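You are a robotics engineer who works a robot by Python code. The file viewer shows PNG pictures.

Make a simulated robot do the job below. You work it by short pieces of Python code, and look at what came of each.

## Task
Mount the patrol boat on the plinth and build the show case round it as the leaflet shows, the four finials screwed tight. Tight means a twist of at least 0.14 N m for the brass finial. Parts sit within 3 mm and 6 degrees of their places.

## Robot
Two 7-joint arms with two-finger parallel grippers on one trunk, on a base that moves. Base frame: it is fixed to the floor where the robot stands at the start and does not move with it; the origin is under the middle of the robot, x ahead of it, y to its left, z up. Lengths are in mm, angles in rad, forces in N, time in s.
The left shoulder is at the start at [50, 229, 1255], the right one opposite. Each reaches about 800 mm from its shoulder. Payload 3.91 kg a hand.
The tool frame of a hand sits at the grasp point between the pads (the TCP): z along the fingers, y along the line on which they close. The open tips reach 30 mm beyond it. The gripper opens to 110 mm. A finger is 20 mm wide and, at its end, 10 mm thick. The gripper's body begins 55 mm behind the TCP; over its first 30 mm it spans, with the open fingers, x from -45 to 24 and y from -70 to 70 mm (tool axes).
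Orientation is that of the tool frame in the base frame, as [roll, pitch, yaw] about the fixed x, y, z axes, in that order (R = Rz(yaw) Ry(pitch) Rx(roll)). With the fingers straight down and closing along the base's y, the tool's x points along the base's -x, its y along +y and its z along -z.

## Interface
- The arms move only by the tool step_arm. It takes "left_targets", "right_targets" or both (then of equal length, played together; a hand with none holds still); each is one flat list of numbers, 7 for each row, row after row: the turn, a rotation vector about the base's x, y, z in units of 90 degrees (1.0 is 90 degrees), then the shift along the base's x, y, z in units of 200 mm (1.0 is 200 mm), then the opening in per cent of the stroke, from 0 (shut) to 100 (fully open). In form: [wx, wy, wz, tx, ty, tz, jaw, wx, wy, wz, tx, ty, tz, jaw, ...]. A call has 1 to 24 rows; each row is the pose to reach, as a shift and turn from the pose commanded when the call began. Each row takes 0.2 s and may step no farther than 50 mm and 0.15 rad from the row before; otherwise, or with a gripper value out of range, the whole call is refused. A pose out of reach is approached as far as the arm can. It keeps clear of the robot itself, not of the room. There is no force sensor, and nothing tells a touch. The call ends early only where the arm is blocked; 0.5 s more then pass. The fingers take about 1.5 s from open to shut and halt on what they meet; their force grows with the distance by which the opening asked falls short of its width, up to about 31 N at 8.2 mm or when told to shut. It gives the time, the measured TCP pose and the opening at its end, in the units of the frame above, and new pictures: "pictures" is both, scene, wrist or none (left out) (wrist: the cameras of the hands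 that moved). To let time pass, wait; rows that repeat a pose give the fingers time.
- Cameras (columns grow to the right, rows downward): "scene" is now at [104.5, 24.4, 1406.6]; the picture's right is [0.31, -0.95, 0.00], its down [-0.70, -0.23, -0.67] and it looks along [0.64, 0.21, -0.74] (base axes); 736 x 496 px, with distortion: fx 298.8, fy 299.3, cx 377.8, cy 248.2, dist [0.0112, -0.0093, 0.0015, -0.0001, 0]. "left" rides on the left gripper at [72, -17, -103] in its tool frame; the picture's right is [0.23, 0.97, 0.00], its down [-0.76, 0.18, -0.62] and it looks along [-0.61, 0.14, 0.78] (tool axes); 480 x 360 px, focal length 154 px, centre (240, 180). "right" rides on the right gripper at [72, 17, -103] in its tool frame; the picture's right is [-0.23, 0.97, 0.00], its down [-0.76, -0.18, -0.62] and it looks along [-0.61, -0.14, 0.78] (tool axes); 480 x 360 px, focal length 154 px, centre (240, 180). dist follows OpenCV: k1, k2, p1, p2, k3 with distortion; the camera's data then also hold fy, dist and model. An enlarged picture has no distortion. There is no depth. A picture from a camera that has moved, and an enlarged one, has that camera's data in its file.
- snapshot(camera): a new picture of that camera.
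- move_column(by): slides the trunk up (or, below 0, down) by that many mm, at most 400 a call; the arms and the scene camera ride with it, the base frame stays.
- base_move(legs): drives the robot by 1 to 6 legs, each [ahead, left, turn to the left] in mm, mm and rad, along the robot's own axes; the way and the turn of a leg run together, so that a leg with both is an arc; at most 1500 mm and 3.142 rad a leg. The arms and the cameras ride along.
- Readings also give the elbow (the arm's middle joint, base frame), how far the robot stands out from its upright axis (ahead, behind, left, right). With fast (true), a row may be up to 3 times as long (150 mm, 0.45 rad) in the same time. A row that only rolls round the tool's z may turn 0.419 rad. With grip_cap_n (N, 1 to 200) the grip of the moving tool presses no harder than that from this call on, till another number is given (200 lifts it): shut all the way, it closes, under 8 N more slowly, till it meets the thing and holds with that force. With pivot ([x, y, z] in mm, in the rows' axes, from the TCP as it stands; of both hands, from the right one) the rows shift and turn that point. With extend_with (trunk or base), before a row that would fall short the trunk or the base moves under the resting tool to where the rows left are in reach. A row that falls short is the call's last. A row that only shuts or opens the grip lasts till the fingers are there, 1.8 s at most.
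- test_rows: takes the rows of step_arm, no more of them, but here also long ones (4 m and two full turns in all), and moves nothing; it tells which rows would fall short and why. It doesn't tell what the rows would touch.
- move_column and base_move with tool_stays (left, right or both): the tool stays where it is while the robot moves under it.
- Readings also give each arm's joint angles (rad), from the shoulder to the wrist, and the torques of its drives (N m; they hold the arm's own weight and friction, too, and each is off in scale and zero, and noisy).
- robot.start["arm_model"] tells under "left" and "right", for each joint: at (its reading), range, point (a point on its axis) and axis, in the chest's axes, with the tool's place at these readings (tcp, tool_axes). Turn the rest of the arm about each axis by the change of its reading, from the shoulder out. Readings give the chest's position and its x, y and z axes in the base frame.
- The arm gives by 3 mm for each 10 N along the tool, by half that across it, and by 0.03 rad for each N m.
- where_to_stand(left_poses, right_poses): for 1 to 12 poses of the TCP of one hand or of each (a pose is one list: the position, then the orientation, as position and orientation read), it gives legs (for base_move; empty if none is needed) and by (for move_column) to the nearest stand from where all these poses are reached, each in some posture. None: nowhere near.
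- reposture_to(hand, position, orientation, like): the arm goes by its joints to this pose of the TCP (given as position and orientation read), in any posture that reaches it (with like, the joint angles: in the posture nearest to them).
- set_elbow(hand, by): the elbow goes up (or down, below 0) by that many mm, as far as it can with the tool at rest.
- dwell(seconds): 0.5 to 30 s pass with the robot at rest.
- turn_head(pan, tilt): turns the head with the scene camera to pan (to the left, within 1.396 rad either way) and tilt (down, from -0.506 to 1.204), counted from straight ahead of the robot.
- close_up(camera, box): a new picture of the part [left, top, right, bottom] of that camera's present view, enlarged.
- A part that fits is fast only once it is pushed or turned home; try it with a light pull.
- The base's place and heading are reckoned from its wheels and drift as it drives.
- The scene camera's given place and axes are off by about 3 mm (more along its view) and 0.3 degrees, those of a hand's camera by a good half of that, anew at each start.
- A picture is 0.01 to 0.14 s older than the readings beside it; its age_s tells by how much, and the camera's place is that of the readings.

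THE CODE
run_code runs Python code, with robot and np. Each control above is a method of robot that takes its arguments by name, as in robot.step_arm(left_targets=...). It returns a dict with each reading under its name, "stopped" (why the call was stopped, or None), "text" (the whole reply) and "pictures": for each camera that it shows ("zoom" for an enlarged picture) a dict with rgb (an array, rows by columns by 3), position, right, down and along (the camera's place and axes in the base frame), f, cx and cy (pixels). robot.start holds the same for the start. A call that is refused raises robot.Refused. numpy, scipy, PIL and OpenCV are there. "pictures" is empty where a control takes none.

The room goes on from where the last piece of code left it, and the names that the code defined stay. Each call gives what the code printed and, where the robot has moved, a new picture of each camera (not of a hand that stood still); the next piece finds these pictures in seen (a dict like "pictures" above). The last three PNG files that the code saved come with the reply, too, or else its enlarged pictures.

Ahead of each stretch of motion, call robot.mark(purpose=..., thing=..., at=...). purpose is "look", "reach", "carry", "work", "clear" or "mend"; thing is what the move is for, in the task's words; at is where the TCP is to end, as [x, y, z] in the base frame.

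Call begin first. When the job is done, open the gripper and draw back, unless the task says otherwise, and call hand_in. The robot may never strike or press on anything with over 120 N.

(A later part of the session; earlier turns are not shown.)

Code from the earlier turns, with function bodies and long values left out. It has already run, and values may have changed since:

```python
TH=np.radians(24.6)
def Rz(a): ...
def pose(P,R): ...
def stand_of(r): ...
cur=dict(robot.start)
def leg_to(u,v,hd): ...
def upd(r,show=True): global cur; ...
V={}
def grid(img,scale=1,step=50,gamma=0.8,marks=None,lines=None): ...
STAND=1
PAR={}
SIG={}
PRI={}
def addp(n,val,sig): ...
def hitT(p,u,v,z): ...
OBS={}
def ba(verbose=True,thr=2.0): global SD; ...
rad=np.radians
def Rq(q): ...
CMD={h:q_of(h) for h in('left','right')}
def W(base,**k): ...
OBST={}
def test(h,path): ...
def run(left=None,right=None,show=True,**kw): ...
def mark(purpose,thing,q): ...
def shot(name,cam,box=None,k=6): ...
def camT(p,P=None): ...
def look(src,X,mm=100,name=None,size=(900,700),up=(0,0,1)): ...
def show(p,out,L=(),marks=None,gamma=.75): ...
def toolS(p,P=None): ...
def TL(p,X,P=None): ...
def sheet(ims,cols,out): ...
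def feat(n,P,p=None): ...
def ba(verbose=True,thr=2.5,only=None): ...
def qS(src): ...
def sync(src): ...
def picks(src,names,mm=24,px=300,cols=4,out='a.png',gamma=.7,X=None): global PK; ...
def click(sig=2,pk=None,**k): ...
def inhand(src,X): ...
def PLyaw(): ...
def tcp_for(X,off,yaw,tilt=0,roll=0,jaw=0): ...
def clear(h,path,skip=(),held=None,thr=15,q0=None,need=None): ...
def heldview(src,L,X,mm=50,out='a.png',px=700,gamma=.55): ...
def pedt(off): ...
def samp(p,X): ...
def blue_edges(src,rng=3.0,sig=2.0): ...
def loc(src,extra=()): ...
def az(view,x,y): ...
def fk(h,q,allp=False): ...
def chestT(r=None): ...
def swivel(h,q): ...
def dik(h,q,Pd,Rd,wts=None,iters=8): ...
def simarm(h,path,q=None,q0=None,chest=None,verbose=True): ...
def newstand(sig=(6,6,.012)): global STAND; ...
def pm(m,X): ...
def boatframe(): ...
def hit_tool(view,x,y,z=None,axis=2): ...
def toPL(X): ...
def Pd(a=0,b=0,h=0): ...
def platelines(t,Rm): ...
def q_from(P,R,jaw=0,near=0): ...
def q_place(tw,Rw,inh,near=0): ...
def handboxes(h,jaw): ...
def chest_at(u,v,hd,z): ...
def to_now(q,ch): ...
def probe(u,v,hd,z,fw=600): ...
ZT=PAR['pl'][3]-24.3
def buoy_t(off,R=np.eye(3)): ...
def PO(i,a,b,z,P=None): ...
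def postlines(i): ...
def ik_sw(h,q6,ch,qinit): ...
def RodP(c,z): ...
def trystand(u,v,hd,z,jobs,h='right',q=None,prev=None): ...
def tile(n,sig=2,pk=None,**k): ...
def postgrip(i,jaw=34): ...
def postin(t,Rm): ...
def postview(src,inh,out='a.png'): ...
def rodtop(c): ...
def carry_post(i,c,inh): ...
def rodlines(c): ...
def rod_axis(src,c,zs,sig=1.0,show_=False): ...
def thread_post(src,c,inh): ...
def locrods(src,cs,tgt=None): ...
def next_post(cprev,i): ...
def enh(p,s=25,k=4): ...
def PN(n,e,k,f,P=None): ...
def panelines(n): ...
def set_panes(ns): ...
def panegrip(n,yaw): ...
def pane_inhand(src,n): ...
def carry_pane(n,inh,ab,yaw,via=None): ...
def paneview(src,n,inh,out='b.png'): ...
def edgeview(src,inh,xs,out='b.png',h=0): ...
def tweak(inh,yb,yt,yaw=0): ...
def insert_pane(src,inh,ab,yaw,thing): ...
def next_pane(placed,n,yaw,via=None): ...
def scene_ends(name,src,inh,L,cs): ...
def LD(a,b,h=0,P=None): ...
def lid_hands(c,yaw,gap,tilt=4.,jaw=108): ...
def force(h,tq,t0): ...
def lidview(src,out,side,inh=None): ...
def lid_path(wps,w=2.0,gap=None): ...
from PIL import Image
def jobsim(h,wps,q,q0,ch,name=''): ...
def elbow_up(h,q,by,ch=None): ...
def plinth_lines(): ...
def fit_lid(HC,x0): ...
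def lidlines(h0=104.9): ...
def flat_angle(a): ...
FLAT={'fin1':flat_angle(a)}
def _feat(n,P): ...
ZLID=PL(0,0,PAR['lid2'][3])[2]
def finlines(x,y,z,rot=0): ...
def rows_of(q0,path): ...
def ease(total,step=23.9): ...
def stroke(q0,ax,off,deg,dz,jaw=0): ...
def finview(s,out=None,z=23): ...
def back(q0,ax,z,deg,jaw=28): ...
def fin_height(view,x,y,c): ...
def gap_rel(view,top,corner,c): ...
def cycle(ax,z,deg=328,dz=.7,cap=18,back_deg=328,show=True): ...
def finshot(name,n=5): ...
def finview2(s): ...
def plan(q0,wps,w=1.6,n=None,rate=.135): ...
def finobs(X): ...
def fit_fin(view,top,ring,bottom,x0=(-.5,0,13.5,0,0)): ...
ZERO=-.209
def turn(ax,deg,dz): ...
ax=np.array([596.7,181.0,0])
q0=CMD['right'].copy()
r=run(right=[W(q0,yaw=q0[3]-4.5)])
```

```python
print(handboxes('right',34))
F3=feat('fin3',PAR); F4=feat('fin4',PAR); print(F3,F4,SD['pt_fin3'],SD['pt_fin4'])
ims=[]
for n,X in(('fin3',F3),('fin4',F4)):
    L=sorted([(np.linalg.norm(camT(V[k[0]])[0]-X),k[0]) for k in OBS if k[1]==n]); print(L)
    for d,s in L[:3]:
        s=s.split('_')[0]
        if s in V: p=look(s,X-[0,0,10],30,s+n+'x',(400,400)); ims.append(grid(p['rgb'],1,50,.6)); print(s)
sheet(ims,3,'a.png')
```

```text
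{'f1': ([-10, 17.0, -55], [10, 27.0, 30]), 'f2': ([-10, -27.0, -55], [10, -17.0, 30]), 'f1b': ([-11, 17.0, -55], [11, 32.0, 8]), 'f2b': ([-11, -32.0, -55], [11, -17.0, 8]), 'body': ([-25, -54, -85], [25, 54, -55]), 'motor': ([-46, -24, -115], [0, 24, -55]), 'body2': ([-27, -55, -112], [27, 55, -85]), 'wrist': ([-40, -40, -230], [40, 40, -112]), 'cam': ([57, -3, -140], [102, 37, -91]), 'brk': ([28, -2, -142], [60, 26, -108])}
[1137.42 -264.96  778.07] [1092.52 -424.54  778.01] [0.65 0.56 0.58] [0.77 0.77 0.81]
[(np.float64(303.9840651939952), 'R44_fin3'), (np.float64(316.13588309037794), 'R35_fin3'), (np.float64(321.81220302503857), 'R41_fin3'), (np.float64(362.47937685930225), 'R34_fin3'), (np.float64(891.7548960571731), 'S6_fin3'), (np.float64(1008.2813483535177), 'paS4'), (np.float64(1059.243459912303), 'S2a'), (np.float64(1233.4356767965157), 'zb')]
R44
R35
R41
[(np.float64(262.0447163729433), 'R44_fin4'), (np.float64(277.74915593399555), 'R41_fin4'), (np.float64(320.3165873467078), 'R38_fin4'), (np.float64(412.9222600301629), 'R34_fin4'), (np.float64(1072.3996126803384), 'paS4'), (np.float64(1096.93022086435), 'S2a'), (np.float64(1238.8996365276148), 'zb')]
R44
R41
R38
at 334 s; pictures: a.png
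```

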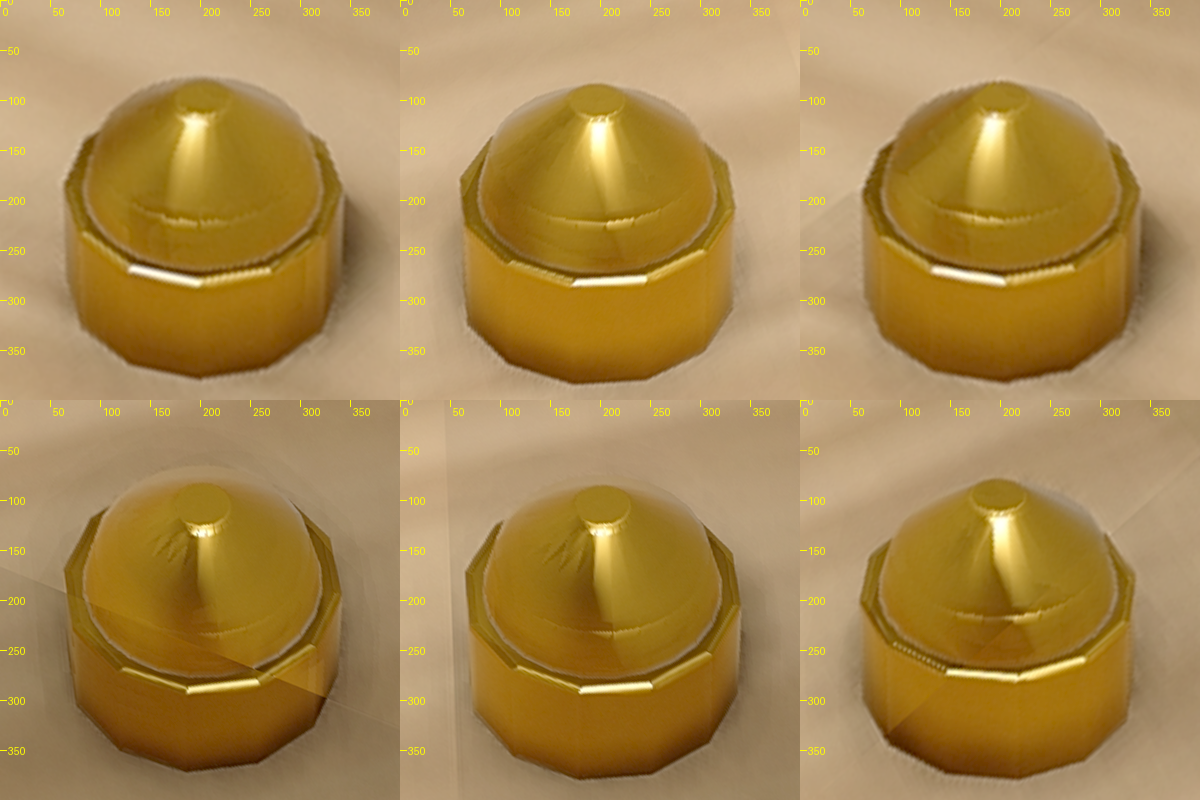

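```python
def flats(view,pts,ox,oy):
    X=np.array([hitT(view,x-ox,y-oy,ZT+9.7) for x,y in pts]); d=np.diff(X,axis=0); return (np.degrees(np.arctan2(d[:,1],d[:,0]))%30).round(1)
print('fin3',flats('R44fin3x',[(127,272),(200,287),(272,274)],0,0),flats('R35fin3x',[(510,266),(572,288),(648,284),(708,257)],400,0),flats('R41fin3x',[(931,272),(1005,285),(1075,270)],800,0))
print('fin4',flats('R44fin4x',[(121,672),(187,695),(260,685),(316,648)],0,400),flats('R41fin4x',[(516,671),(579,695),(653,689),(711,656)],400,400),flats('R38fin4x',[(946,676),(1018,681),(1086,662)],800,400))
def tilted(X,dirn,tilt,top,jaw=34,h=1.5):
    """grip a standing finial at X (foot), fingers leaning towards dirn; the low corner of the tips h above the foot"""
    yaw,t=(dirn+180,-tilt) if top else (dirn,tilt); q=np.array([0,0,0,yaw,t,0,jaw],float); R=Rq(q)
    c=np.array([-10. if top else 10.,0,30]); low=R@c
    # the pad's corner lies a little short of the finial's axis
    back_=np.array([np.cos(rad(dirn)),np.sin(rad(dirn)),0])*(10*np.cos(rad(tilt))*max(0,1-tilt/45))
    q[:3]=np.array([X[0],X[1],X[2]+h])-back_-low; return q
def wallgap(q):
    R=Rq(q); P=[]
    for n,(lo,hi) in handboxes('right',q[6]).items():
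        P+=[q[:3]+R@[x,y,z] for x in(lo[0],hi[0]) for y in(lo[1]-2,hi[1]+2) for z in(lo[2],hi[2])]
    P=np.array(P); return round(P[:,1].min()+467),round(1193-P[:,0].max())
for n,X in(('fin3',F3),('fin4',F4)):
    for top in(1,0):
        for d in((-15,-30,-45) if n=='fin3' else(-30,-45,-60)):
            out=[]
            for t in(25,32,40):
                q=tilted([X[0],X[1],ZT],d,t,top); w=q[:3]-Rq(q)[:,2]*190; out.append((t,wallgap(q),round(np.linalg.norm(w-[491,-110,1080]))))
            print(n,'top' if top else 'low',d,out)
```

```text
fin3 [11.  11.8] [ 7.4 10.   9.5] [ 9.6 12.6]
fin4 [17.  20.1 19.6] [16.6 19.5 20.2] [19.6 18.4]
fin3 top -15 [(25, (150, 10), 588), (32, (153, 27), 569), (40, (155, 34), 550)]
fin3 top -30 [(25, (145, 13), 592), (32, (154, 28), 574), (40, (165, 29), 556)]
fin3 top -45 [(25, (142, 19), 603), (32, (154, 25), 587), (40, (169, 25), 573)]
fin3 low -15 [(25, (150, 34), 588), (32, (153, 34), 569), (40, (155, 34), 550)]
fin3 low -30 [(25, (158, 29), 592), (32, (162, 29), 574), (40, (168, 29), 556)]
fin3 low -45 [(25, (168, 22), 603), (32, (171, 25), 587), (40, (171, 25), 573)]
fin4 top -30 [(25, (-14, 58), 602), (32, (-6, 73), 583), (40, (5, 73), 563)]
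fin4 top -45 [(25, (-18, 64), 607), (32, (-5, 70), 588), (40, (10, 70), 570)]
fin4 top -60 [(25, (-17, 56), 617), (32, (-2, 61), 602), (40, (15, 66), 588)]
fin4 low -30 [(25, (-2, 74), 602), (32, (3, 73), 583), (40, (8, 73), 563)]
fin4 low -45 [(25, (9, 67), 607), (32, (12, 70), 588), (40, (12, 70), 570)]
fin4 low -60 [(25, (16, 56), 617), (32, (15, 61), 602), (40, (15, 66), 588)]
at 334 s; pictures: none, as the robot has not moved
```

```python
FLAT.update(fin3=10.3,fin4=18.9)
G3=tilted([F3[0],F3[1],ZT],10.3,35,0); G4=tilted([F4[0],F4[1],ZT],-41.1,36,0,jaw=30); print(G3,G4,wallgap(G3),wallgap(G4))
def Bpose(q): 
    R=Rz(TH)@Rq(q); return pose(Rz(TH)@q[:3],R)
TFR=rodtop('FR'); TFL=rodtop('FL')
vFL=np.array([TFL[0],TFL[1],929,90,0,0,0]); vFR=np.array([TFR[0],TFR[1],929,90,0,0,0])
for name,L in(('G3',[G3]),('G4',[G4]),('both',[G3,G4]),('both+FL',[G3,G4,vFL]),('all',[G3,G4,vFL,vFR])):
    r=robot.where_to_stand(right_poses=[Bpose(q) for q in L]); print(name,stand_of(r),r['text'][:300])
Image.new('RGB',(8,8)).save('a.png')
```

```text
[1126.76 -266.9   790.69   10.3    35.      0.     34.  ] [1084.11 -417.2   790.53  -41.1    36.      0.     30.  ] (129, 36) (13, 72)
G3 (356, -57, 60, -200.0) legs: [[75.0, -225.0, 0.0], [0.0, 0.0, 1.047]]
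by: -200.0
G4 (356, -57, 60, -200.0) legs: [[75.0, -225.0, 0.0], [0.0, 0.0, 1.047]]
by: -200.0
both (356, -57, 60, -200.0) legs: [[75.0, -225.0, 0.0], [0.0, 0.0, 1.047]]
by: -200.0
both+FL (356, -57, 60, -200.0) legs: [[75.0, -225.0, 0.0], [0.0, 0.0, 1.047]]
by: -200.0
all (356, -57, 60, -200.0) legs: [[75.0, -225.0, 0.0], [0.0, 0.0, 1.047]]
by: -200.0
at 334 s; pictures: scene, a.png
```

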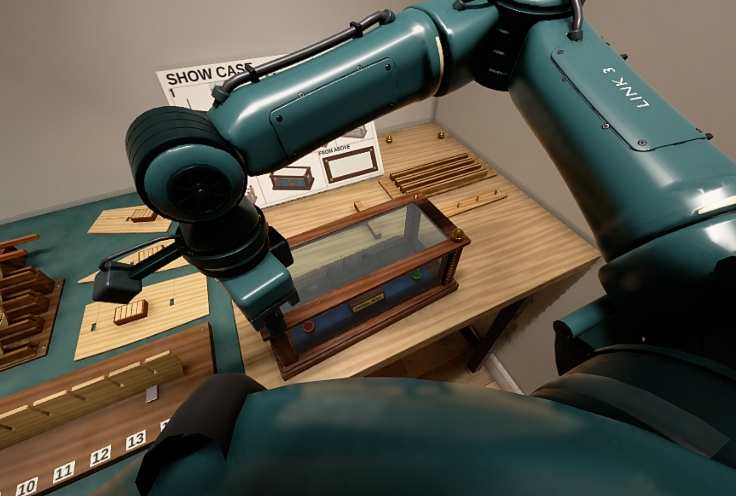

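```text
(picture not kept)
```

```python
print([n for n in('R55','R69','R53','R50','L16','R52') if n in V])
p=look('R69',[430,150,300],1100,'R69legs',(1100,900),up=(1,0,0)); 
L=[np.array([[u,v,0] for u in np.linspace(100,700,13)]) for v in(0,100,200,300,400)]+[np.array([[u,v,0] for v in np.linspace(0,400,9)]) for u in(300,400,500,600)]
show(p,'a.png',L,gamma=.5)
p=look('R55',[430,150,300],1100,'R55legs',(1100,900),up=(1,0,0)); show(p,'b.png',L,gamma=.5)
for q4 in(.2,.4,.6,.8):
    q=np.array(cur['right_joint angles']); q[3]=q4; pts=fk('right',q,True)[2]; print(q4,np.linalg.norm(pts[5]-pts[1]).round())
```

```text
['R55', 'R69', 'R53', 'R50', 'L16', 'R52']
0.2 611.0
0.4 606.0
0.6 595.0
0.8 577.0
at 334 s; pictures: a.png, b.png
```

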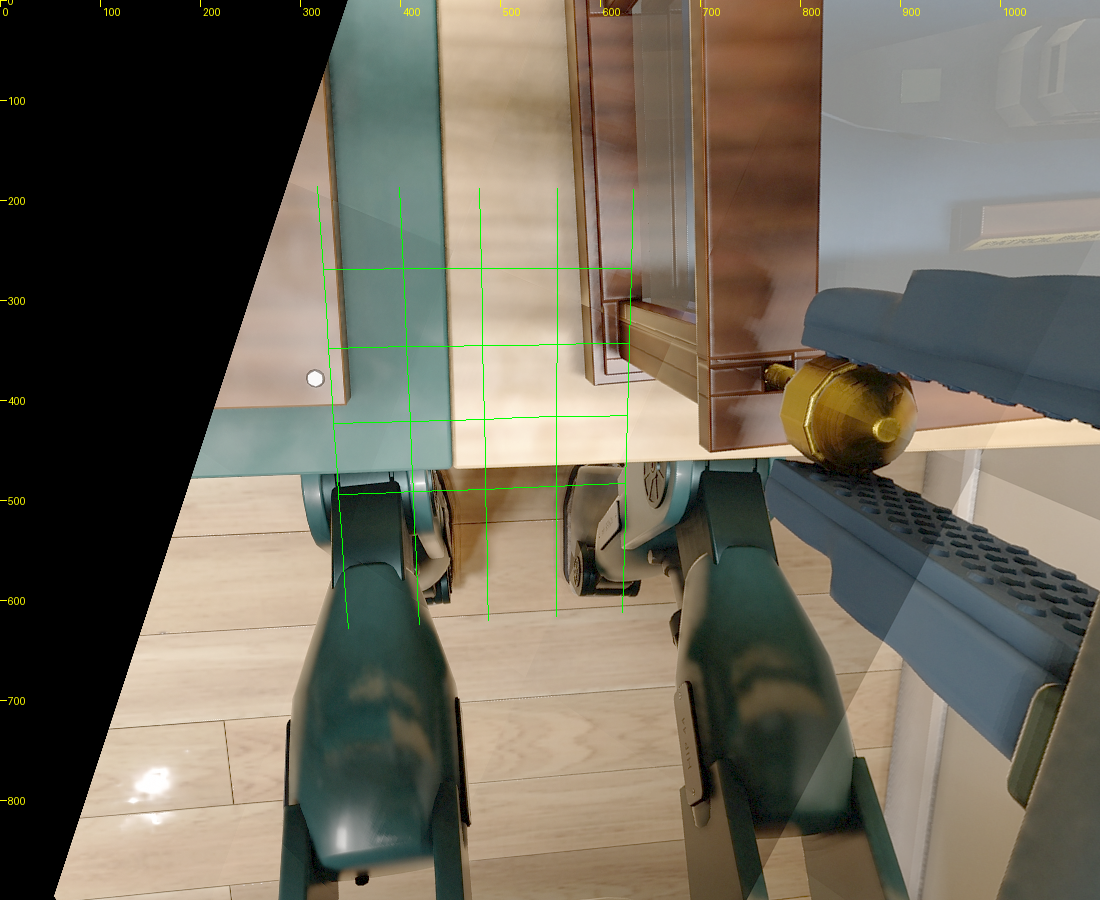

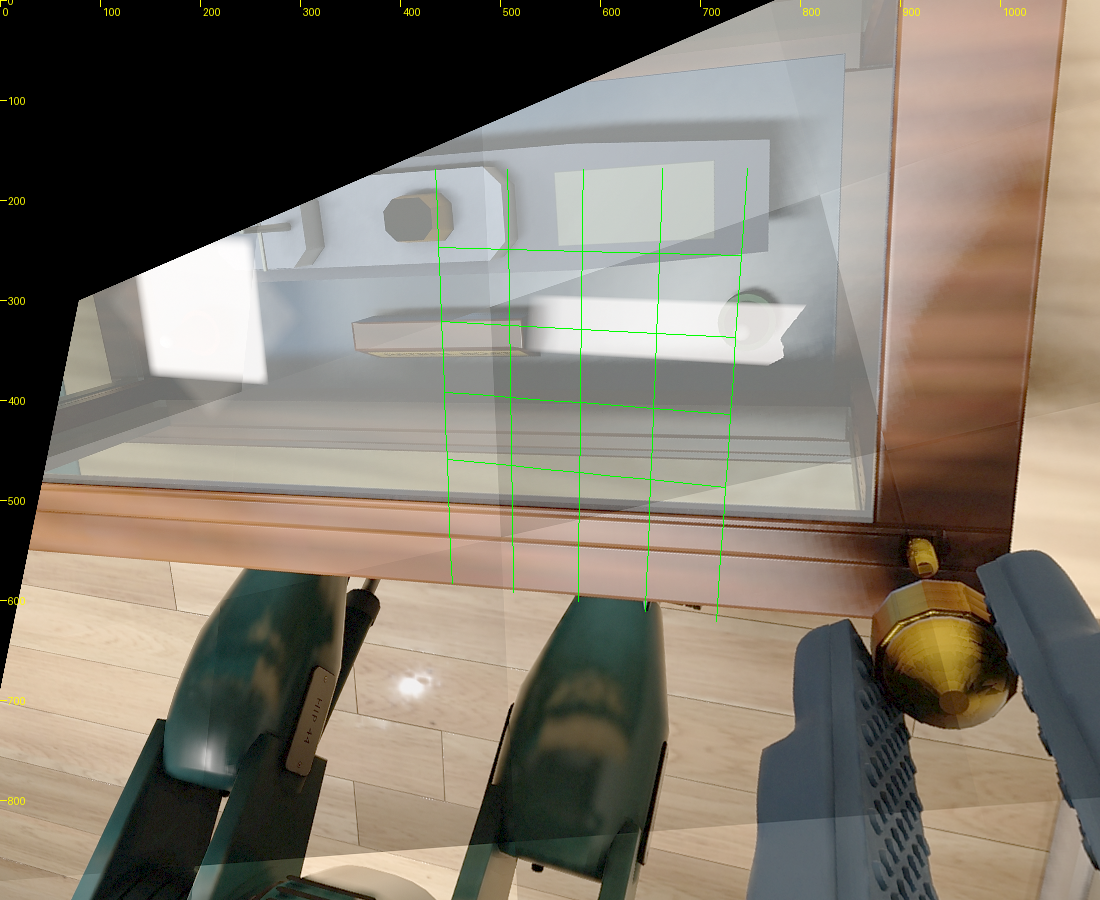

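```python
OBST['fin2']=finobs([*rodtop('NL')[:2],ZLID]); OBST.pop('rodNL',None); OBST['fin3']=finobs([F3[0],F3[1],ZT]); OBST['fin4']=finobs([F4[0],F4[1],ZT])
def ride(q,a,b):
    """pose q carried along from stand a to stand b (u,v,heading)"""
    d=Rz(rad(b[2]-a[2]))[:2,:2]@(q[:2]-a[:2]); o=q.copy(); o[:2]=d+b[:2]; o[3]+=b[2]-a[2]; return o
A_=np.array([282.3,167.9,-.2])
HELD=([-12,-11,8],[18,11,40])
def off_of(G,X): return (np.array(X)-G[:3])@Rq(G)
def seq(Ps,Qs,z=1080,verbose=True):
    q=np.array(cur['right_joint angles']); q0=CMD['right'].copy(); up=W(q0,z=975,yaw=-45,jaw=34)
    q,q0=jobsim('right',[up],q,q0,chestT(),'up'); q0=ride(q0,A_,Ps); ch=chest_at(*Ps,z); print('  rides to',q0)
    pre3=W(G3,d=[-22,-4,32])
    wp=[np.array([850,-10,975,-5,12,0,34.]),np.array([960,-250,930,5,26,0,34.]),W(G3,d=[-70,-12,75]),pre3,G3]
    q,q1=jobsim('right',wp,q,q0,ch,'fin3'); clear('right',plan(q0,wp),skip=('fin3',),q0=q0)
    o3=off_of(G3,[F3[0],F3[1],ZT]); h3=tcp_for(TFL+[0,0,14],o3,70,35,0,0)
    wp=[W(G3,d=[-10,0,30]),np.array([960,-255,925,18,35,0,0.]),np.array([860,-20,975,45,35,0,0.]),W(h3,d=[10,-30,15]),h3,W(h3,dz=-20)]
    q,q2=jobsim('right',wp,q,q1,ch,'to FL'); clear('right',plan(q1,wp),skip=('fin3','rodFL'),q0=q1)
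    q,q3=jobsim('right',[W(vFL,yaw=150)],q,q2,ch,'upright FL')
    q3=W(q3,yaw=-20); q[6]+=rad(170); q,_=ik_sw('right',q3,ch,q)
    wp=[W(q3,z=975),np.array([850,-10,975,-25,12,0,30.]),np.array([965,-290,925,-36,28,0,30.]),W(G4,d=[-50,44,75]),W(G4,d=[-17,15,32]),G4]
    q,q4=jobsim('right',wp,q,q3,ch,'fin4'); clear('right',plan(q3,wp),skip=('fin4','fin3','rodFL'),q0=q3)
    wp=[W(G4,d=[-10,9,30]),np.array([1000,-300,900,-25,36,0,0.]),np.array([940,-140,965,0,36,0,0.])]
    q,q5=jobsim('right',wp,q,q4,ch,'out'); clear('right',plan(q4,wp),skip=('fin4','fin3'),q0=q4)
    q5=ride(q5,Ps,Qs); ch=chest_at(*Qs,z); print('  rides to',q5); o4=off_of(G4,[F4[0],F4[1],ZT])
    for d in(-30,0,30):
        h4=tcp_for(TFR+[0,0,14],o4,d,36,0,0); q_,q6=jobsim('right',[h4,W(h4,dz=-20)],q,q5,ch,'to FR %d'%d)
    jobsim('right',[W(vFR,yaw=100)],q_,q6,ch,'upright FR')
for Ps,Qs in[((344,72,25),(215,95,25)),((344,72,25),(344,72,25))]:
    print(Ps,Qs); seq(np.array(Ps,float),np.array(Qs,float))
```

```text
(344, 72, 25) (215, 95, 25)
  up: miss 0 elb minv -118 end [ 622. -118. 1177.] sw 103 q [ 1.89  0.25 -1.58  1.99  1.88 -1.51  2.5 ]
  rides to [622.9  217.72 975.   -19.8    0.     0.    34.  ]
  fin3: miss 0 elb minv -395 end [ 737. -291. 1050.] sw 113 q [ 1.42  1.1  -1.89  0.79  1.95 -0.59 -0.16]
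clearance right 21 rows {}
  to FL: miss 0 elb minv -407 end [ 776. -200. 1141.] sw 102 q [ 1.85  0.77 -1.84  2.38  1.15 -0.99  0.99]
clearance right 19 rows {('lid', 'f1'): (3.6, 19.0), ('lid', 'f2'): (3.6, 19.0), ('PFL', 'f1'): (11.4, 19.0), ('PFL', 'f2'): (11.5, 19.0), ('gL', 'f1'): (12.2, 19.0), ('gL', 'f2'): (13.0, 19.0), ('gF', 'f1'): (12.9, 19.0), ('gF', 'f2'): (12.5, 19.0)}
  upright FL: miss 0 elb minv -201 end [ 780. -100. 1173.] sw 108 q [ 1.92  0.43 -1.82  1.94  1.83 -1.37 -0.74]
  fin4: miss 0 elb minv -386 end [ 728. -305. 1066.] sw 127 q [ 1.56  1.15 -2.24  0.76  1.51 -0.68  1.02]
clearance right 21 rows {('PFL', 'f1'): (14.1, 0.25), ('PFL', 'f2'): (14.1, 0.25), ('gL', 'f1'): (14.9, 0.25), ('gL', 'f2'): (14.8, 0.25), ('gF', 'f2'): (14.8, 0.25), ('lid', 'f1'): (6.2, 0.25), ('lid', 'f2'): (6.2, 0.25), ('wall', 'f2'): (14.2, 21.0)}
  out: miss 0 elb minv -389 end [ 646. -378. 1095.] sw 89 q [ 2.26  1.51 -2.15  2.06  1.12 -1.3   1.04]
clearance right 10 rows {('leaflet', 'body'): (10.6, 6.75), ('leaflet', 'f1b'): (11.6, 8.0), ('leaflet', 'motor'): (14.3, 7.75), ('leaflet', 'f1'): (4.9, 8.25), ('leaflet', 'f2'): (7.7, 8.5)}
  rides to [ 811. -117.  965.    0.   36.    0.    0.]
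  to FR -30: miss 0 elb minv -354 end [ 547. -332. 1115.] sw 97 q [ 2.17  1.36 -2.2   2.35  1.03 -1.67  1.91]
  to FR 0: miss 0 elb minv -375 end [ 478. -375. 1059.] sw 85 q [ 2.23  1.69 -2.18  2.43  0.97 -1.42  1.22]
  to FR 30: miss 0 elb minv -386 end [ 429. -386. 1018.] sw 77 q [ 2.26  1.9  -2.12  2.33  1.25 -1.21  0.41]
  upright FR: miss 0 elb minv -385 end [ 540. -338. 1114.] sw 93 q [ 2.22  1.39 -2.16  1.95  1.69 -1.58 -0.79]
(344, 72, 25) (344, 72, 25)
  up: miss 0 elb minv -118 end [ 622. -118. 1177.] sw 103 q [ 1.89  0.25 -1.58  1.99  1.88 -1.51  2.5 ]
  rides to [622.9  217.72 975.   -19.8    0.     0.    34.  ]
  fin3: miss 0 elb minv -395 end [ 737. -291. 1050.] sw 113 q [ 1.42  1.1  -1.89  0.79  1.95 -0.59 -0.16]
clearance right 21 rows {}
  to FL: miss 0 elb minv -407 end [ 776. -200. 1141.] sw 102 q [ 1.85  0.77 -1.84  2.38  1.15 -0.99  0.99]
clearance right 19 rows {('lid', 'f1'): (3.6, 19.0), ('lid', 'f2'): (3.6, 19.0), ('PFL', 'f1'): (11.4, 19.0), ('PFL', 'f2'): (11.5, 19.0), ('gL', 'f1'): (12.2, 19.0), ('gL', 'f2'): (13.0, 19.0), ('gF', 'f1'): (12.9, 19.0), ('gF', 'f2'): (12.5, 19.0)}
  upright FL: miss 0 elb minv -201 end [ 780. -100. 1173.] sw 108 q [ 1.92  0.43 -1.82  1.94  1.83 -1.37 -0.74]
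  fin4: miss 0 elb minv -386 end [ 728. -305. 1066.] sw 127 q [ 1.56  1.15 -2.24  0.76  1.51 -0.68  1.02]
clearance right 21 rows {('PFL', 'f1'): (14.1, 0.25), ('PFL', 'f2'): (14.1, 0.25), ('gL', 'f1'): (14.9, 0.25), ('gL', 'f2'): (14.8, 0.25), ('gF', 'f2'): (14.8, 0.25), ('lid', 'f1'): (6.2, 0.25), ('lid', 'f2'): (6.2, 0.25), ('wall', 'f2'): (14.2, 21.0)}
  out: miss 0 elb minv -389 end [ 646. -378. 1095.] sw 89 q [ 2.26  1.51 -2.15  2.06  1.12 -1.3   1.04]
clearance right 10 rows {('leaflet', 'body'): (10.6, 6.75), ('leaflet', 'f1b'): (11.6, 8.0), ('leaflet', 'motor'): (14.3, 7.75), ('leaflet', 'f1'): (4.9, 8.25), ('leaflet', 'f2'): (7.7, 8.5)}
  rides to [ 940. -140.  965.    0.   36.    0.    0.]
  to FR -30: miss 74 elb minv -382 end [ 726. -304. 1119.] sw 96 q [ 1.88  1.15 -1.84  2.51  1.35 -1.96  2.32]
  to FR 0: miss 111 elb minv -398 end [ 633. -386. 1084.] sw 87 q [ 2.74  1.57 -2.57  2.51  1.34 -1.62  1.38]
  to FR 30: miss 82 elb minv -407 end [ 553. -319.  858.] sw 36 q [ 2.97  2.42 -2.35  2.51  1.32 -1.96  0.26]
  upright FR: miss 65 elb minv -391 end [ 633. -386. 1082.] sw 86 q [ 2.74  1.57 -2.57  2.44  1.7  -1.68 -0.44]
at 334 s; pictures: none, as the robot has not moved
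```

```python
G3=tilted([F3[0],F3[1],ZT],10.3,40,0); G4=tilted([F4[0],F4[1],ZT],-41.1,41,0,jaw=30); print(G3,G4,wallgap(G3),wallgap(G4))
o3=off_of(G3,[F3[0],F3[1],ZT]); o4=off_of(G4,[F4[0],F4[1],ZT]); print(o3,o4)
def along(G,d): return W(G,d=-Rq(G)[:,2]*d*.5+[0,0,d*.6])
WP3=[np.array([850,-30,975,-8,0,0,34.]),np.array([950,-218,925,4,6,0,34.]),np.array([1045,-272,865,9,25,0,34.]),(along(G3,32),30),(G3,13)]
def WPFL(o): 
    h=tcp_for(TFL+[0,0,12],o,150,40,0,0); return [(W(along(G3,25),jaw=0),20),np.array([1040,-270,868,22,24,0,0.]),np.array([945,-215,935,50,5,0,0.]),np.array([850,-30,975,95,8,0,0.]),W(h,d=[28,-45,28],yaw=140,tilt=32),(h,20)]
WP4=[np.array([850,-30,975,-20,0,0,30.]),np.array([945,-238,925,-33,8,0,30.]),np.array([1020,-345,865,-40,27,0,30.]),(along(G4,32),30),(G4,13)]
def WPFR(o):
    h=tcp_for(TFR+[0,0,12],o,160,41,0,0); return [(W(along(G4,25),jaw=0),20),np.array([1015,-340,870,-30,24,0,0.]),np.array([935,-235,935,25,2,0,0.]),np.array([850,-140,965,100,6,0,0.]),W(h,d=[28,-5,28],yaw=150,tilt=33),(h,20)]
def seq(Ps,z=1082):
    q=np.array(cur['right_joint angles']); q0=CMD['right'].copy(); up=W(q0,z=975,yaw=-55,jaw=34)
    q,q0=jobsim('right',[up],q,q0,chestT(),'up'); q0=ride(q0,A_,Ps); ch=chest_at(*Ps,z); print('  rides to',q0)
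    def leg(wp,q,q0,name,skip):
        q,q1=jobsim('right',wp,q,q0,ch,name); clear('right',plan(q0,wp,2,rate=.147),skip=skip+('lid','gL','gF','gR','PFL','PFR'),q0=q0,thr=25); return q,q1
    q,q1=leg(WP3,q,q0,'fin3',('fin3',))
    q,q2=leg(WPFL(o3),q,q1,'to FL',('fin3','rodFL'))
    q,q3=jobsim('right',[W(vFL,yaw=270)],q,q2,ch,'upright FL')
    q3=W(q3,yaw=-20); q[6]+=rad(290); q,_=ik_sw('right',q3,ch,q)
    q,q4=leg([W(q3,z=965)]+WP4,q,q3,'fin4',('fin4','fin3','rodFL'))
    q,q5=leg(WPFR(o4),q,q4,'to FR',('fin4','fin3','rodFR'))
    jobsim('right',[W(vFR,yaw=215)],q,q5,ch,'upright FR')
for Ps in[(343,94,22),(345,105,22)]: print(Ps); seq(np.array(Ps,float))
```

```text
[1125.15 -267.19  789.79   10.3    40.      0.     34.  ] [1082.88 -416.12  789.58  -41.1    41.      0.     30.  ] (127, 36) (13, 72)
[10.31  0.   31.7 ] [10.48  0.   31.57]
(343, 94, 22)
  up: miss 0 elb minv -118 end [ 621. -118. 1181.] sw 103 q [ 1.9   0.25 -1.6   1.99  1.89 -1.5   2.67]
  rides to [629.14 224.92 975.   -32.8    0.     0.    34.  ]
  fin3: miss 0 elb minv -347 end [ 720. -280. 1031.] sw 105 q [ 1.27  1.06 -1.65  0.74  1.9  -0.55 -0.26]
clearance right 23 rows {('leaflet', 'motor'): (3.7, 13.25), ('leaflet', 'wrist'): (8.3, 13.75), ('leaflet', 'body'): (5.2, 14.25), ('leaflet', 'body2'): (5.5, 14.5), ('leaflet', 'f1'): (22.5, 13.75), ('leaflet', 'f1b'): (21.7, 14.0)}
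  to FL: miss 0 elb minv -347 end [ 774. -175. 1075.] sw 87 q [ 1.54  0.7  -1.49  1.78  2.2  -1.36 -1.21]
clearance right 25 rows {('leaflet', 'motor'): (7.9, 10.25), ('leaflet', 'wrist'): (9.8, 10.5), ('leaflet', 'body'): (8.1, 11.0), ('leaflet', 'body2'): (7.9, 11.0)}
  upright FL: miss 0 elb minv -160 end [ 784. -103. 1094.] sw 88 q [ 1.61  0.46 -1.49  1.96  1.64 -1.65 -2.82]
  fin4: miss 0 elb minv -353 end [ 707. -296. 1030.] sw 107 q [ 1.23  1.12 -1.62  0.7   1.11 -0.73  1.03]
clearance right 24 rows {('leaflet', 'motor'): (19.7, 12.0), ('leaflet', 'wrist'): (14.9, 12.5), ('leaflet', 'body'): (9.4, 12.75), ('leaflet', 'body2'): (9.0, 13.0), ('wall', 'f2'): (14.6, 24.0), ('wall', 'f2b'): (20.2, 24.0), ('wall', 'body'): (22.4, 24.0), ('rack', 'cam'): (19.8, 24.0)}
  to FR: miss 0 elb minv -371 end [ 642. -359. 1080.] sw 89 q [ 1.5   1.44 -1.47  1.9   2.26 -1.85 -1.85]
clearance right 32 rows {('wall', 'f2'): (15.3, 0.25), ('wall', 'f2b'): (21.0, 0.25), ('wall', 'body'): (22.7, 0.25), ('rack', 'cam'): (20.1, 0.25)}
  upright FR: miss 0 elb minv -378 end [ 610. -378. 1085.] sw 86 q [ 1.56  1.56 -1.4   2.4   1.69 -1.68 -2.53]
(345, 105, 22)
  up: miss 0 elb minv -118 end [ 621. -118. 1181.] sw 103 q [ 1.9   0.25 -1.6   1.99  1.89 -1.5   2.67]
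  rides to [631.14 235.92 975.   -32.8    0.     0.    34.  ]
  fin3: miss 0 elb minv -340 end [ 720. -271. 1031.] sw 106 q [ 1.27  1.07 -1.65  0.71  1.95 -0.56 -0.31]
clearance right 23 rows {('leaflet', 'motor'): (5.2, 13.25), ('leaflet', 'wrist'): (7.6, 14.0), ('leaflet', 'body'): (4.2, 14.5), ('leaflet', 'body2'): (5.3, 14.5), ('leaflet', 'f1'): (23.0, 13.75), ('leaflet', 'f1b'): (21.6, 14.0)}
  to FL: miss 0 elb minv -340 end [ 773. -175. 1078.] sw 88 q [ 1.55  0.73 -1.51  1.81  2.21 -1.35 -1.21]
clearance right 25 rows {('leaflet', 'motor'): (7.9, 10.25), ('leaflet', 'wrist'): (9.8, 10.5), ('leaflet', 'body'): (8.1, 11.0), ('leaflet', 'body2'): (7.9, 11.0)}
  upright FL: miss 0 elb minv -160 end [ 785. -102. 1095.] sw 89 q [ 1.61  0.5  -1.49  2.    1.65 -1.64 -2.82]
  fin4: miss 0 elb minv -346 end [ 708. -286. 1030.] sw 107 q [ 1.22  1.13 -1.62  0.67  1.15 -0.71  0.99]
clearance right 24 rows {('leaflet', 'motor'): (19.7, 12.0), ('leaflet', 'wrist'): (14.9, 12.5), ('leaflet', 'body'): (9.4, 12.75), ('leaflet', 'body2'): (9.0, 13.0), ('wall', 'f2'): (14.6, 24.0), ('wall', 'f2b'): (20.2, 24.0), ('wall', 'body'): (22.4, 24.0), ('rack', 'cam'): (19.8, 24.0)}
  to FR: miss 0 elb minv -364 end [ 636. -353. 1081.] sw 89 q [ 1.52  1.47 -1.49  1.9   2.25 -1.86 -1.87]
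clearance right 32 rows {('wall', 'f2'): (15.3, 0.25), ('wall', 'f2b'): (21.0, 0.25), ('wall', 'body'): (22.7, 0.25), ('rack', 'cam'): (20.1, 0.25)}
  upright FR: miss 0 elb minv -373 end [ 599. -373. 1085.] sw 86 q [ 1.58  1.61 -1.42  2.41  1.69 -1.68 -2.57]
at 334 s; pictures: none, as the robot has not moved
```

```python
q0=W(CMD['right'],jaw=33); up=W(q0,z=972,yaw=-50,jaw=34)
path=np.vstack([[q0],plan(q0,[(W(q0,dz=22,yaw=q0[3]+6),20),(up,30)],1.2)])
mark('clear','finial',up); r=run(right=path,show=False)
leg=leg_to(346,94,rad(22)); print(leg)
mark('reach','finial',G3)
r=upd(robot.base_move(legs=[leg])); print(r['text'][-400:] if r['stopped'] else ''); newstand(); print(CMD,cur['stands out'])
```

```text
[49.1999844816703, -85.53041541544238, 0.3873234314293576]
t 337.9 stopped None
left T [ 506.36  512.64 1035.3 ] rpy [3.14, 0.173, 2.913] w 60.0 q [1.602, 1.518, -1.047, 2.244, 1.979, -1.826, -0.22] elbT [ 224.84  627.78 1097.6 ]
right T [636.52 222.08 971.7 ] rpy [-3.135, -0.003, 3.078] w 33.7 q [1.881, 0.267, -1.59, 1.995, 1.874, -1.508, 2.588] elbT [ 772.64  -46.34 1172.5 ]
base T [347.91 103.13] 21.87 chest z 1082.7

{'left': array([ 507.12,  513.12, 1035.3 ,  -37.85,    9.91,    0.09,   60.  ]), 'right': array([636.53, 222.23, 971.7 , -28.39,  -0.17,  -0.38,  34.  ])} [400.0, 295.0, 601.0, 343.0]
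at 338 s; pictures: scene, right, left
```

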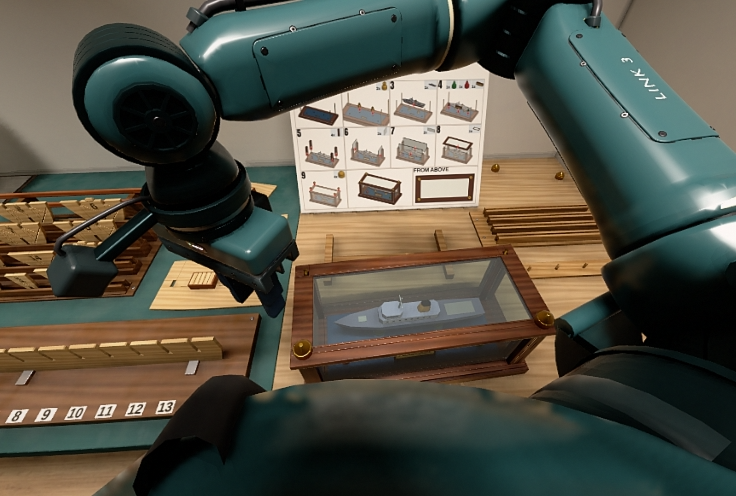

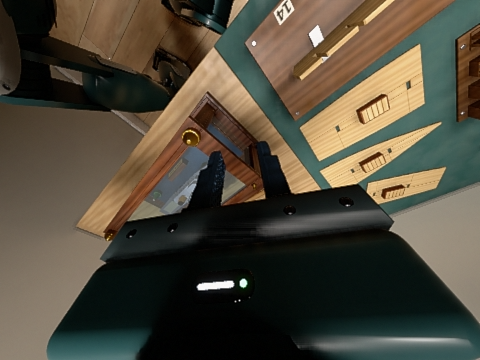

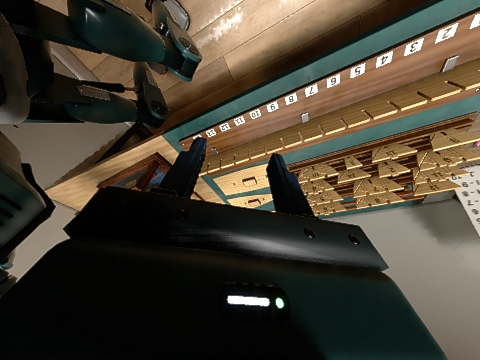

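```python
shot('S16','scene',[275,145,590,395]); shot('R77','right',[80,60,320,240])
picks('S16',['rodFL','rodFR','EoFL','EoFR','EoNL','EoNR','EiFL','EiFR','fin3','fin4','scr1','cornNR'],36,260,6,'a.png'); pk1=PK
picks('R77',['rodFL','EoNL','EiNL','cornNL','cornFL','rball'],26,260,6,'b.png'); pk2=PK
p=look('S16',[1030,-175,900],420,'S16l',(700,800)); show(p,'c.png',[np.array([[988,-170,760],[1067,-170,1070]])])
```

```text
S16 shot 22.5 s 1792.8000000000002 2358.0 1638.0
R77 shot 8.9 s 921.1 1440.0 1080.0
at 338 s; pictures: a.png, b.png, c.png
```

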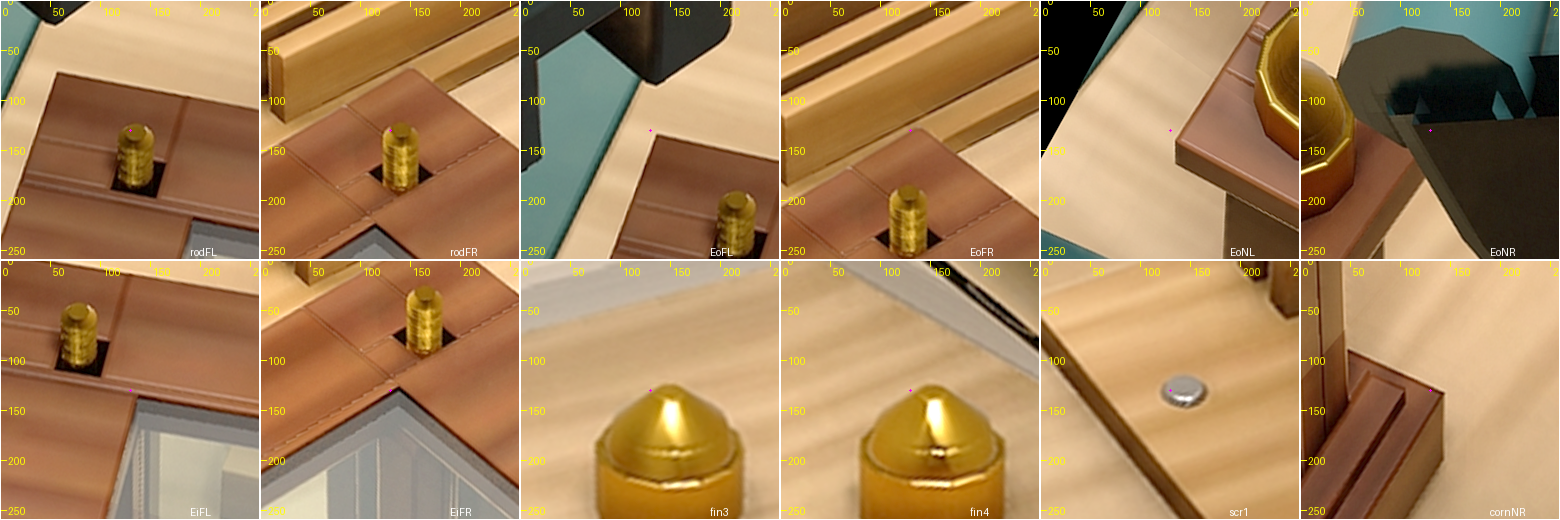

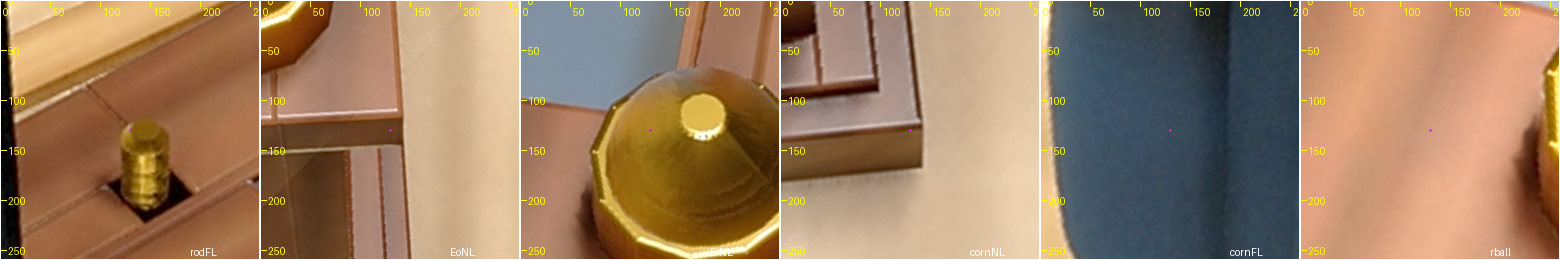

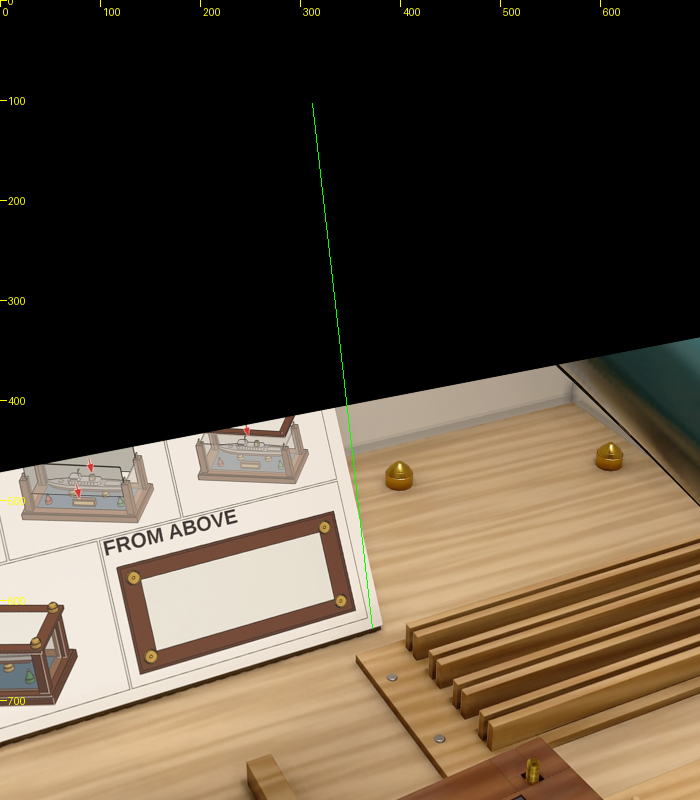

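```python
click(1.8,pk1,rodFL=(135,133),rodFR=(400,131),EoFL=(657,134),EoFR=(921,127),EoNL=(1175,140),EiFL=(136,396),EiFR=(399,388),fin3=(669,391),fin4=(932,391),scr1=(1184,389),cornNR=(1444,393))
click(2.5,pk2,rodFL=(145,132),EoNL=(402,117),cornNL=(922,125))
for k in list(OBS):
    if k[1][0]=='E' and len(k[1])==4:
        if V[k[0]]['shot'][1]<255: del OBS[k]
        elif OBS[k][1]>4: OBS[k]=(OBS[k][0],2.5)
PRI['lid2'][3]=111.6; SIG['lid2'][3]=.2
ks=['lid2','st%d'%STAND,'pt_fin3','pt_fin4']+list({'sh_%s_%s'%V[k[0]]['shot'] for k in OBS if V[k[0]]['shot'][1]>255})
ba(only=ks)
for k in ks[:4]: print(k,PAR[k],SD[k])
sync('R77'); F3=feat('fin3',PAR); F4=feat('fin4',PAR)
oc,Rc=chestT(); print('shoulder',oc+Rc@[50,-229,0])
G3=tilted([F3[0],F3[1],ZT],10.3,40,0); pre3=along(G3,20)
WP3=[np.array([850,-70,972,-8,0,0,34.]),np.array([935,-252,925,4,6,0,34.]),np.array([1045,-290,865,9,27,0,34.]),(along(G3,45),30),(pre3,14)]
path=plan(CMD['right'],WP3,2,rate=.147); clear('right',path,skip=('fin3',),thr=40); simarm('right',path); test('right',path)
print(robot.test_rows(right_targets=rows_of(CMD['right'],list(path[1::2])+[G3]))['text'])
```

```text
lid2 [  0.26  -0.79   0.   111.57] [0.08 0.08 0.   0.12]
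st9 [0.84 0.92 0.  ] [0.58 0.6  0.  ]
pt_fin3 [1137.44 -264.95  778.03] [0.22 0.11 0.2 ]
pt_fin4 [1092.55 -424.57  777.95] [0.33 0.22 0.35]
sync right seen [636.45 222.97 971.87 -28.11  -0.06  -0.16  34.  ] minus cmd [-0.08  0.74  0.17  0.28  0.12  0.21]
shoulder [ 478.94  -94.4  1082.7 ]
clearance right 23 rows {('fin2', 'f2'): (38.4, 0.75), ('rodFL', 'f1'): (35.7, 2.75), ('leaflet', 'motor'): (30.2, 13.25), ('leaflet', 'wrist'): (34.1, 13.75), ('leaflet', 'body'): (33.9, 14.5), ('leaflet', 'body2'): (35.2, 14.5), ('rack', 'cam'): (36.7, 23.0)}
sim right end q [ 1.35  1.15 -1.72  0.87  1.84 -0.55 -0.16] swivel 106 elbow end [ 712.8  -295.9  1047.83] min v -361.0 min z 1048.0 miss 0.0
test: every row is in reach
every row is in reach
at 338 s; pictures: scene
```

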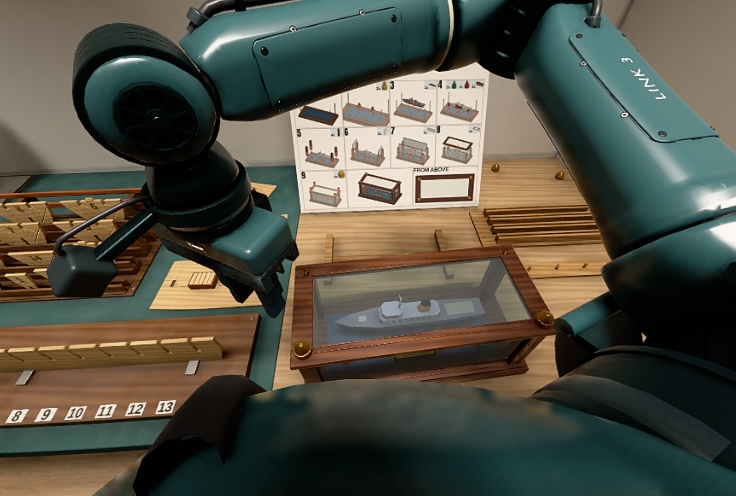

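```python
mark('reach','finial',G3)
r=run(right=path); print(cur['stands out'])
shot('R78','right',[0,0,480,240])
o,R=toolS('R78'); p=look('R78',F3-[0,0,5],90,'R78a',(900,700)); show(p,'a.png',marks=[F3],gamma=.6)
picks('R78',['fin3','fin4'],30,360,2,'b.png'); pk1=PK
```

```text
right t 343.3 at [1119.91 -267.56  809.4     9.96   39.88   -0.09   33.7 ] err [ 1.07  0.78 -0.05 -0.34 -0.12 -0.09] 
   q [1.347, 1.143, -1.705, 0.876, 1.812, -0.56, -0.14] tq [12.89, 4.92, 4.39, -0.86, -0.16, 0.58, -0.21] elbow [ 712.72 -295.4  1048.2 ] chest z 1081.8
[612.0, 295.0, 601.0, 679.0]
R78 shot 17.0 s 921.1 1440.0 1080.0
at 343 s; pictures: scene, right, a.png, b.png
```

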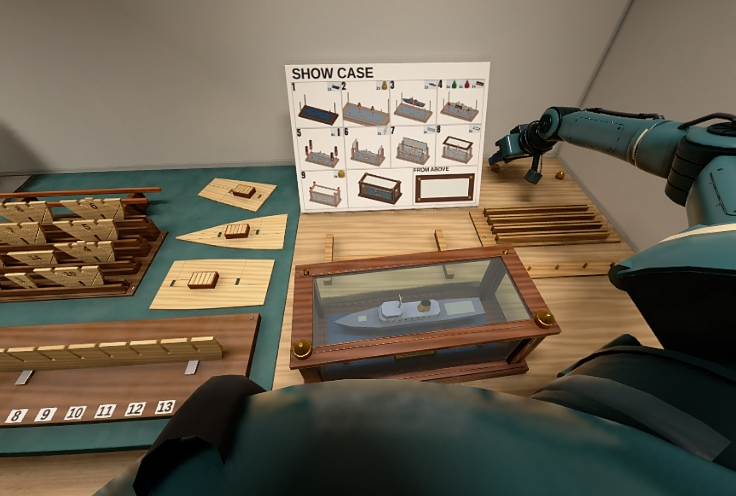

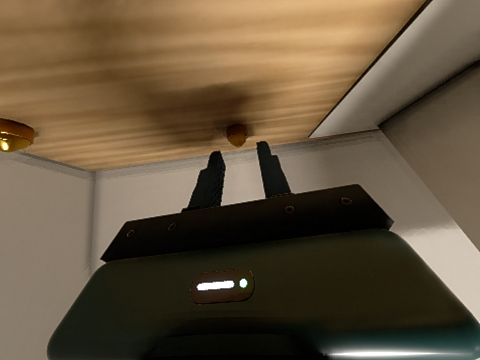

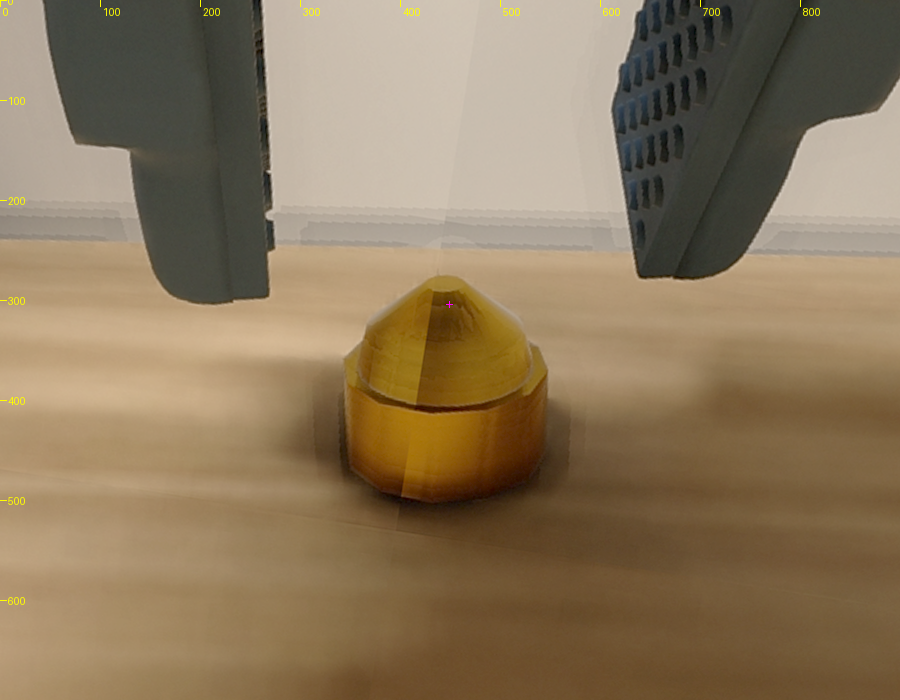

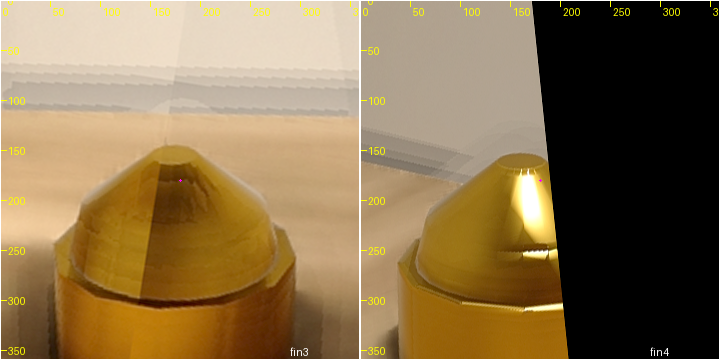

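```python
def loose(src,s=2.0,a=.003):
    k='sh_%s_%s'%V[src]['shot']; addp(k,np.zeros(6),[s,s,s,a,a,a]); SIG[k]=np.array([s,s,s,a,a,a])
loose('R78'); click(2,pk1,fin3=(175,155),fin4=(521,162)); loc('R78'); print(qS('R78'),(qS('R78')-CMD['right'])[:6])
def finmodel(X,flat,top=False):
    a=rad(flat+15+30*np.arange(13)); b=np.linspace(0,2*np.pi,40); X=np.array(X)
    return [X+np.c_[10.5*np.cos(a),10.5*np.sin(a),np.full(13,h)] for h in(0,9.8)]+[X+np.c_[2.05*np.cos(b),2.05*np.sin(b),np.full(40,19.0)]]
p=look('R78',F3-[0,0,10],36,'R78b',(800,700)); show(p,'a.png',finmodel([F3[0],F3[1],ZT],10.3),gamma=.6)
```

```text
shot corr [-1.16 -1.02 -1.45] [-0.75  0.52 -0.17] sd [0.32 0.57 0.43]
[1118.37 -268.39  809.89   10.21   39.9    -0.22   34.  ] [-0.47 -0.06  0.44 -0.09 -0.1  -0.22]
at 343 s; pictures: a.png
```

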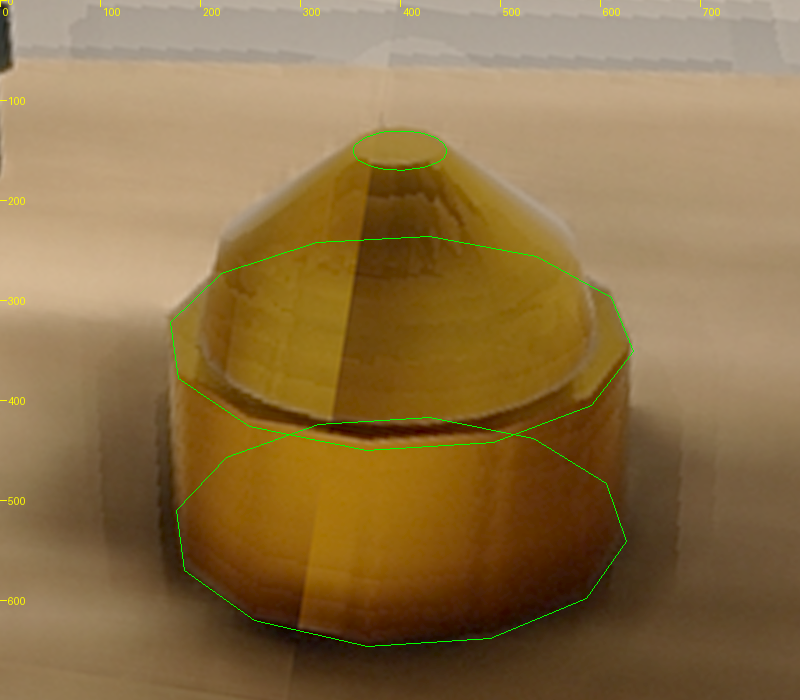

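```python
sync('R78')
path=plan(CMD['right'],[(W(G3,jaw=28),9)],1.0); r=run(right=path)
shot('R79','right',[0,120,320,180])
r=run(right=[W(CMD['right'],jaw=0)],grip_cap_n=200)
shot('R80','right',[0,120,320,180])
ims=[]
for s in('R79','R80'):
    p=look(s,TL(s,o3+Rq(G3).T@[0,0,10]),44,s+'b',(750,700)); g=p['rgb'].astype(float); ims.append(grid(np.clip(g*1.4,0,255),1,50,.6))
sheet(ims,2,'a.png'); picks('R79',['fin3','fin4'],30,360,2,'b.png'); pk1=PK
```

```text
sync right seen [1118.37 -268.39  809.89   10.21   39.9    -0.22   34.  ] minus cmd [-0.47 -0.06  0.44 -0.09 -0.1  -0.22]
right t 344.5 at [1126.63 -267.77  788.7    10.31   39.94    0.44   28.4 ] err [ 1.47 -0.59 -1.09  0.01 -0.06  0.44] 
   q [1.269, 1.084, -1.648, 0.768, 1.908, -0.546, -0.26] tq [12.98, 6.36, 4.25, -1.31, -0.04, 0.46, -0.23] elbow [ 720.07 -283.92 1032.1 ] chest z 1081.8
R79 shot 3.6 s 921.1 1440.0 1080.0
right t 345.0 at [1126.64 -267.99  788.8    10.19   39.94    0.44   19.5 ] err [ 1.47 -0.81 -0.99 -0.11 -0.06  0.44] 
   q [1.269, 1.084, -1.646, 0.768, 1.908, -0.546, -0.26] tq [13.3, 5.35, 3.98, -1.26, -0.16, 0.51, -0.19] elbow [ 720.07 -283.92 1032.1 ] chest z 1081.8
R80 shot 2.7 s 921.1 1440.0 1080.0
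at 345 s; pictures: scene, right, a.png, b.png
```

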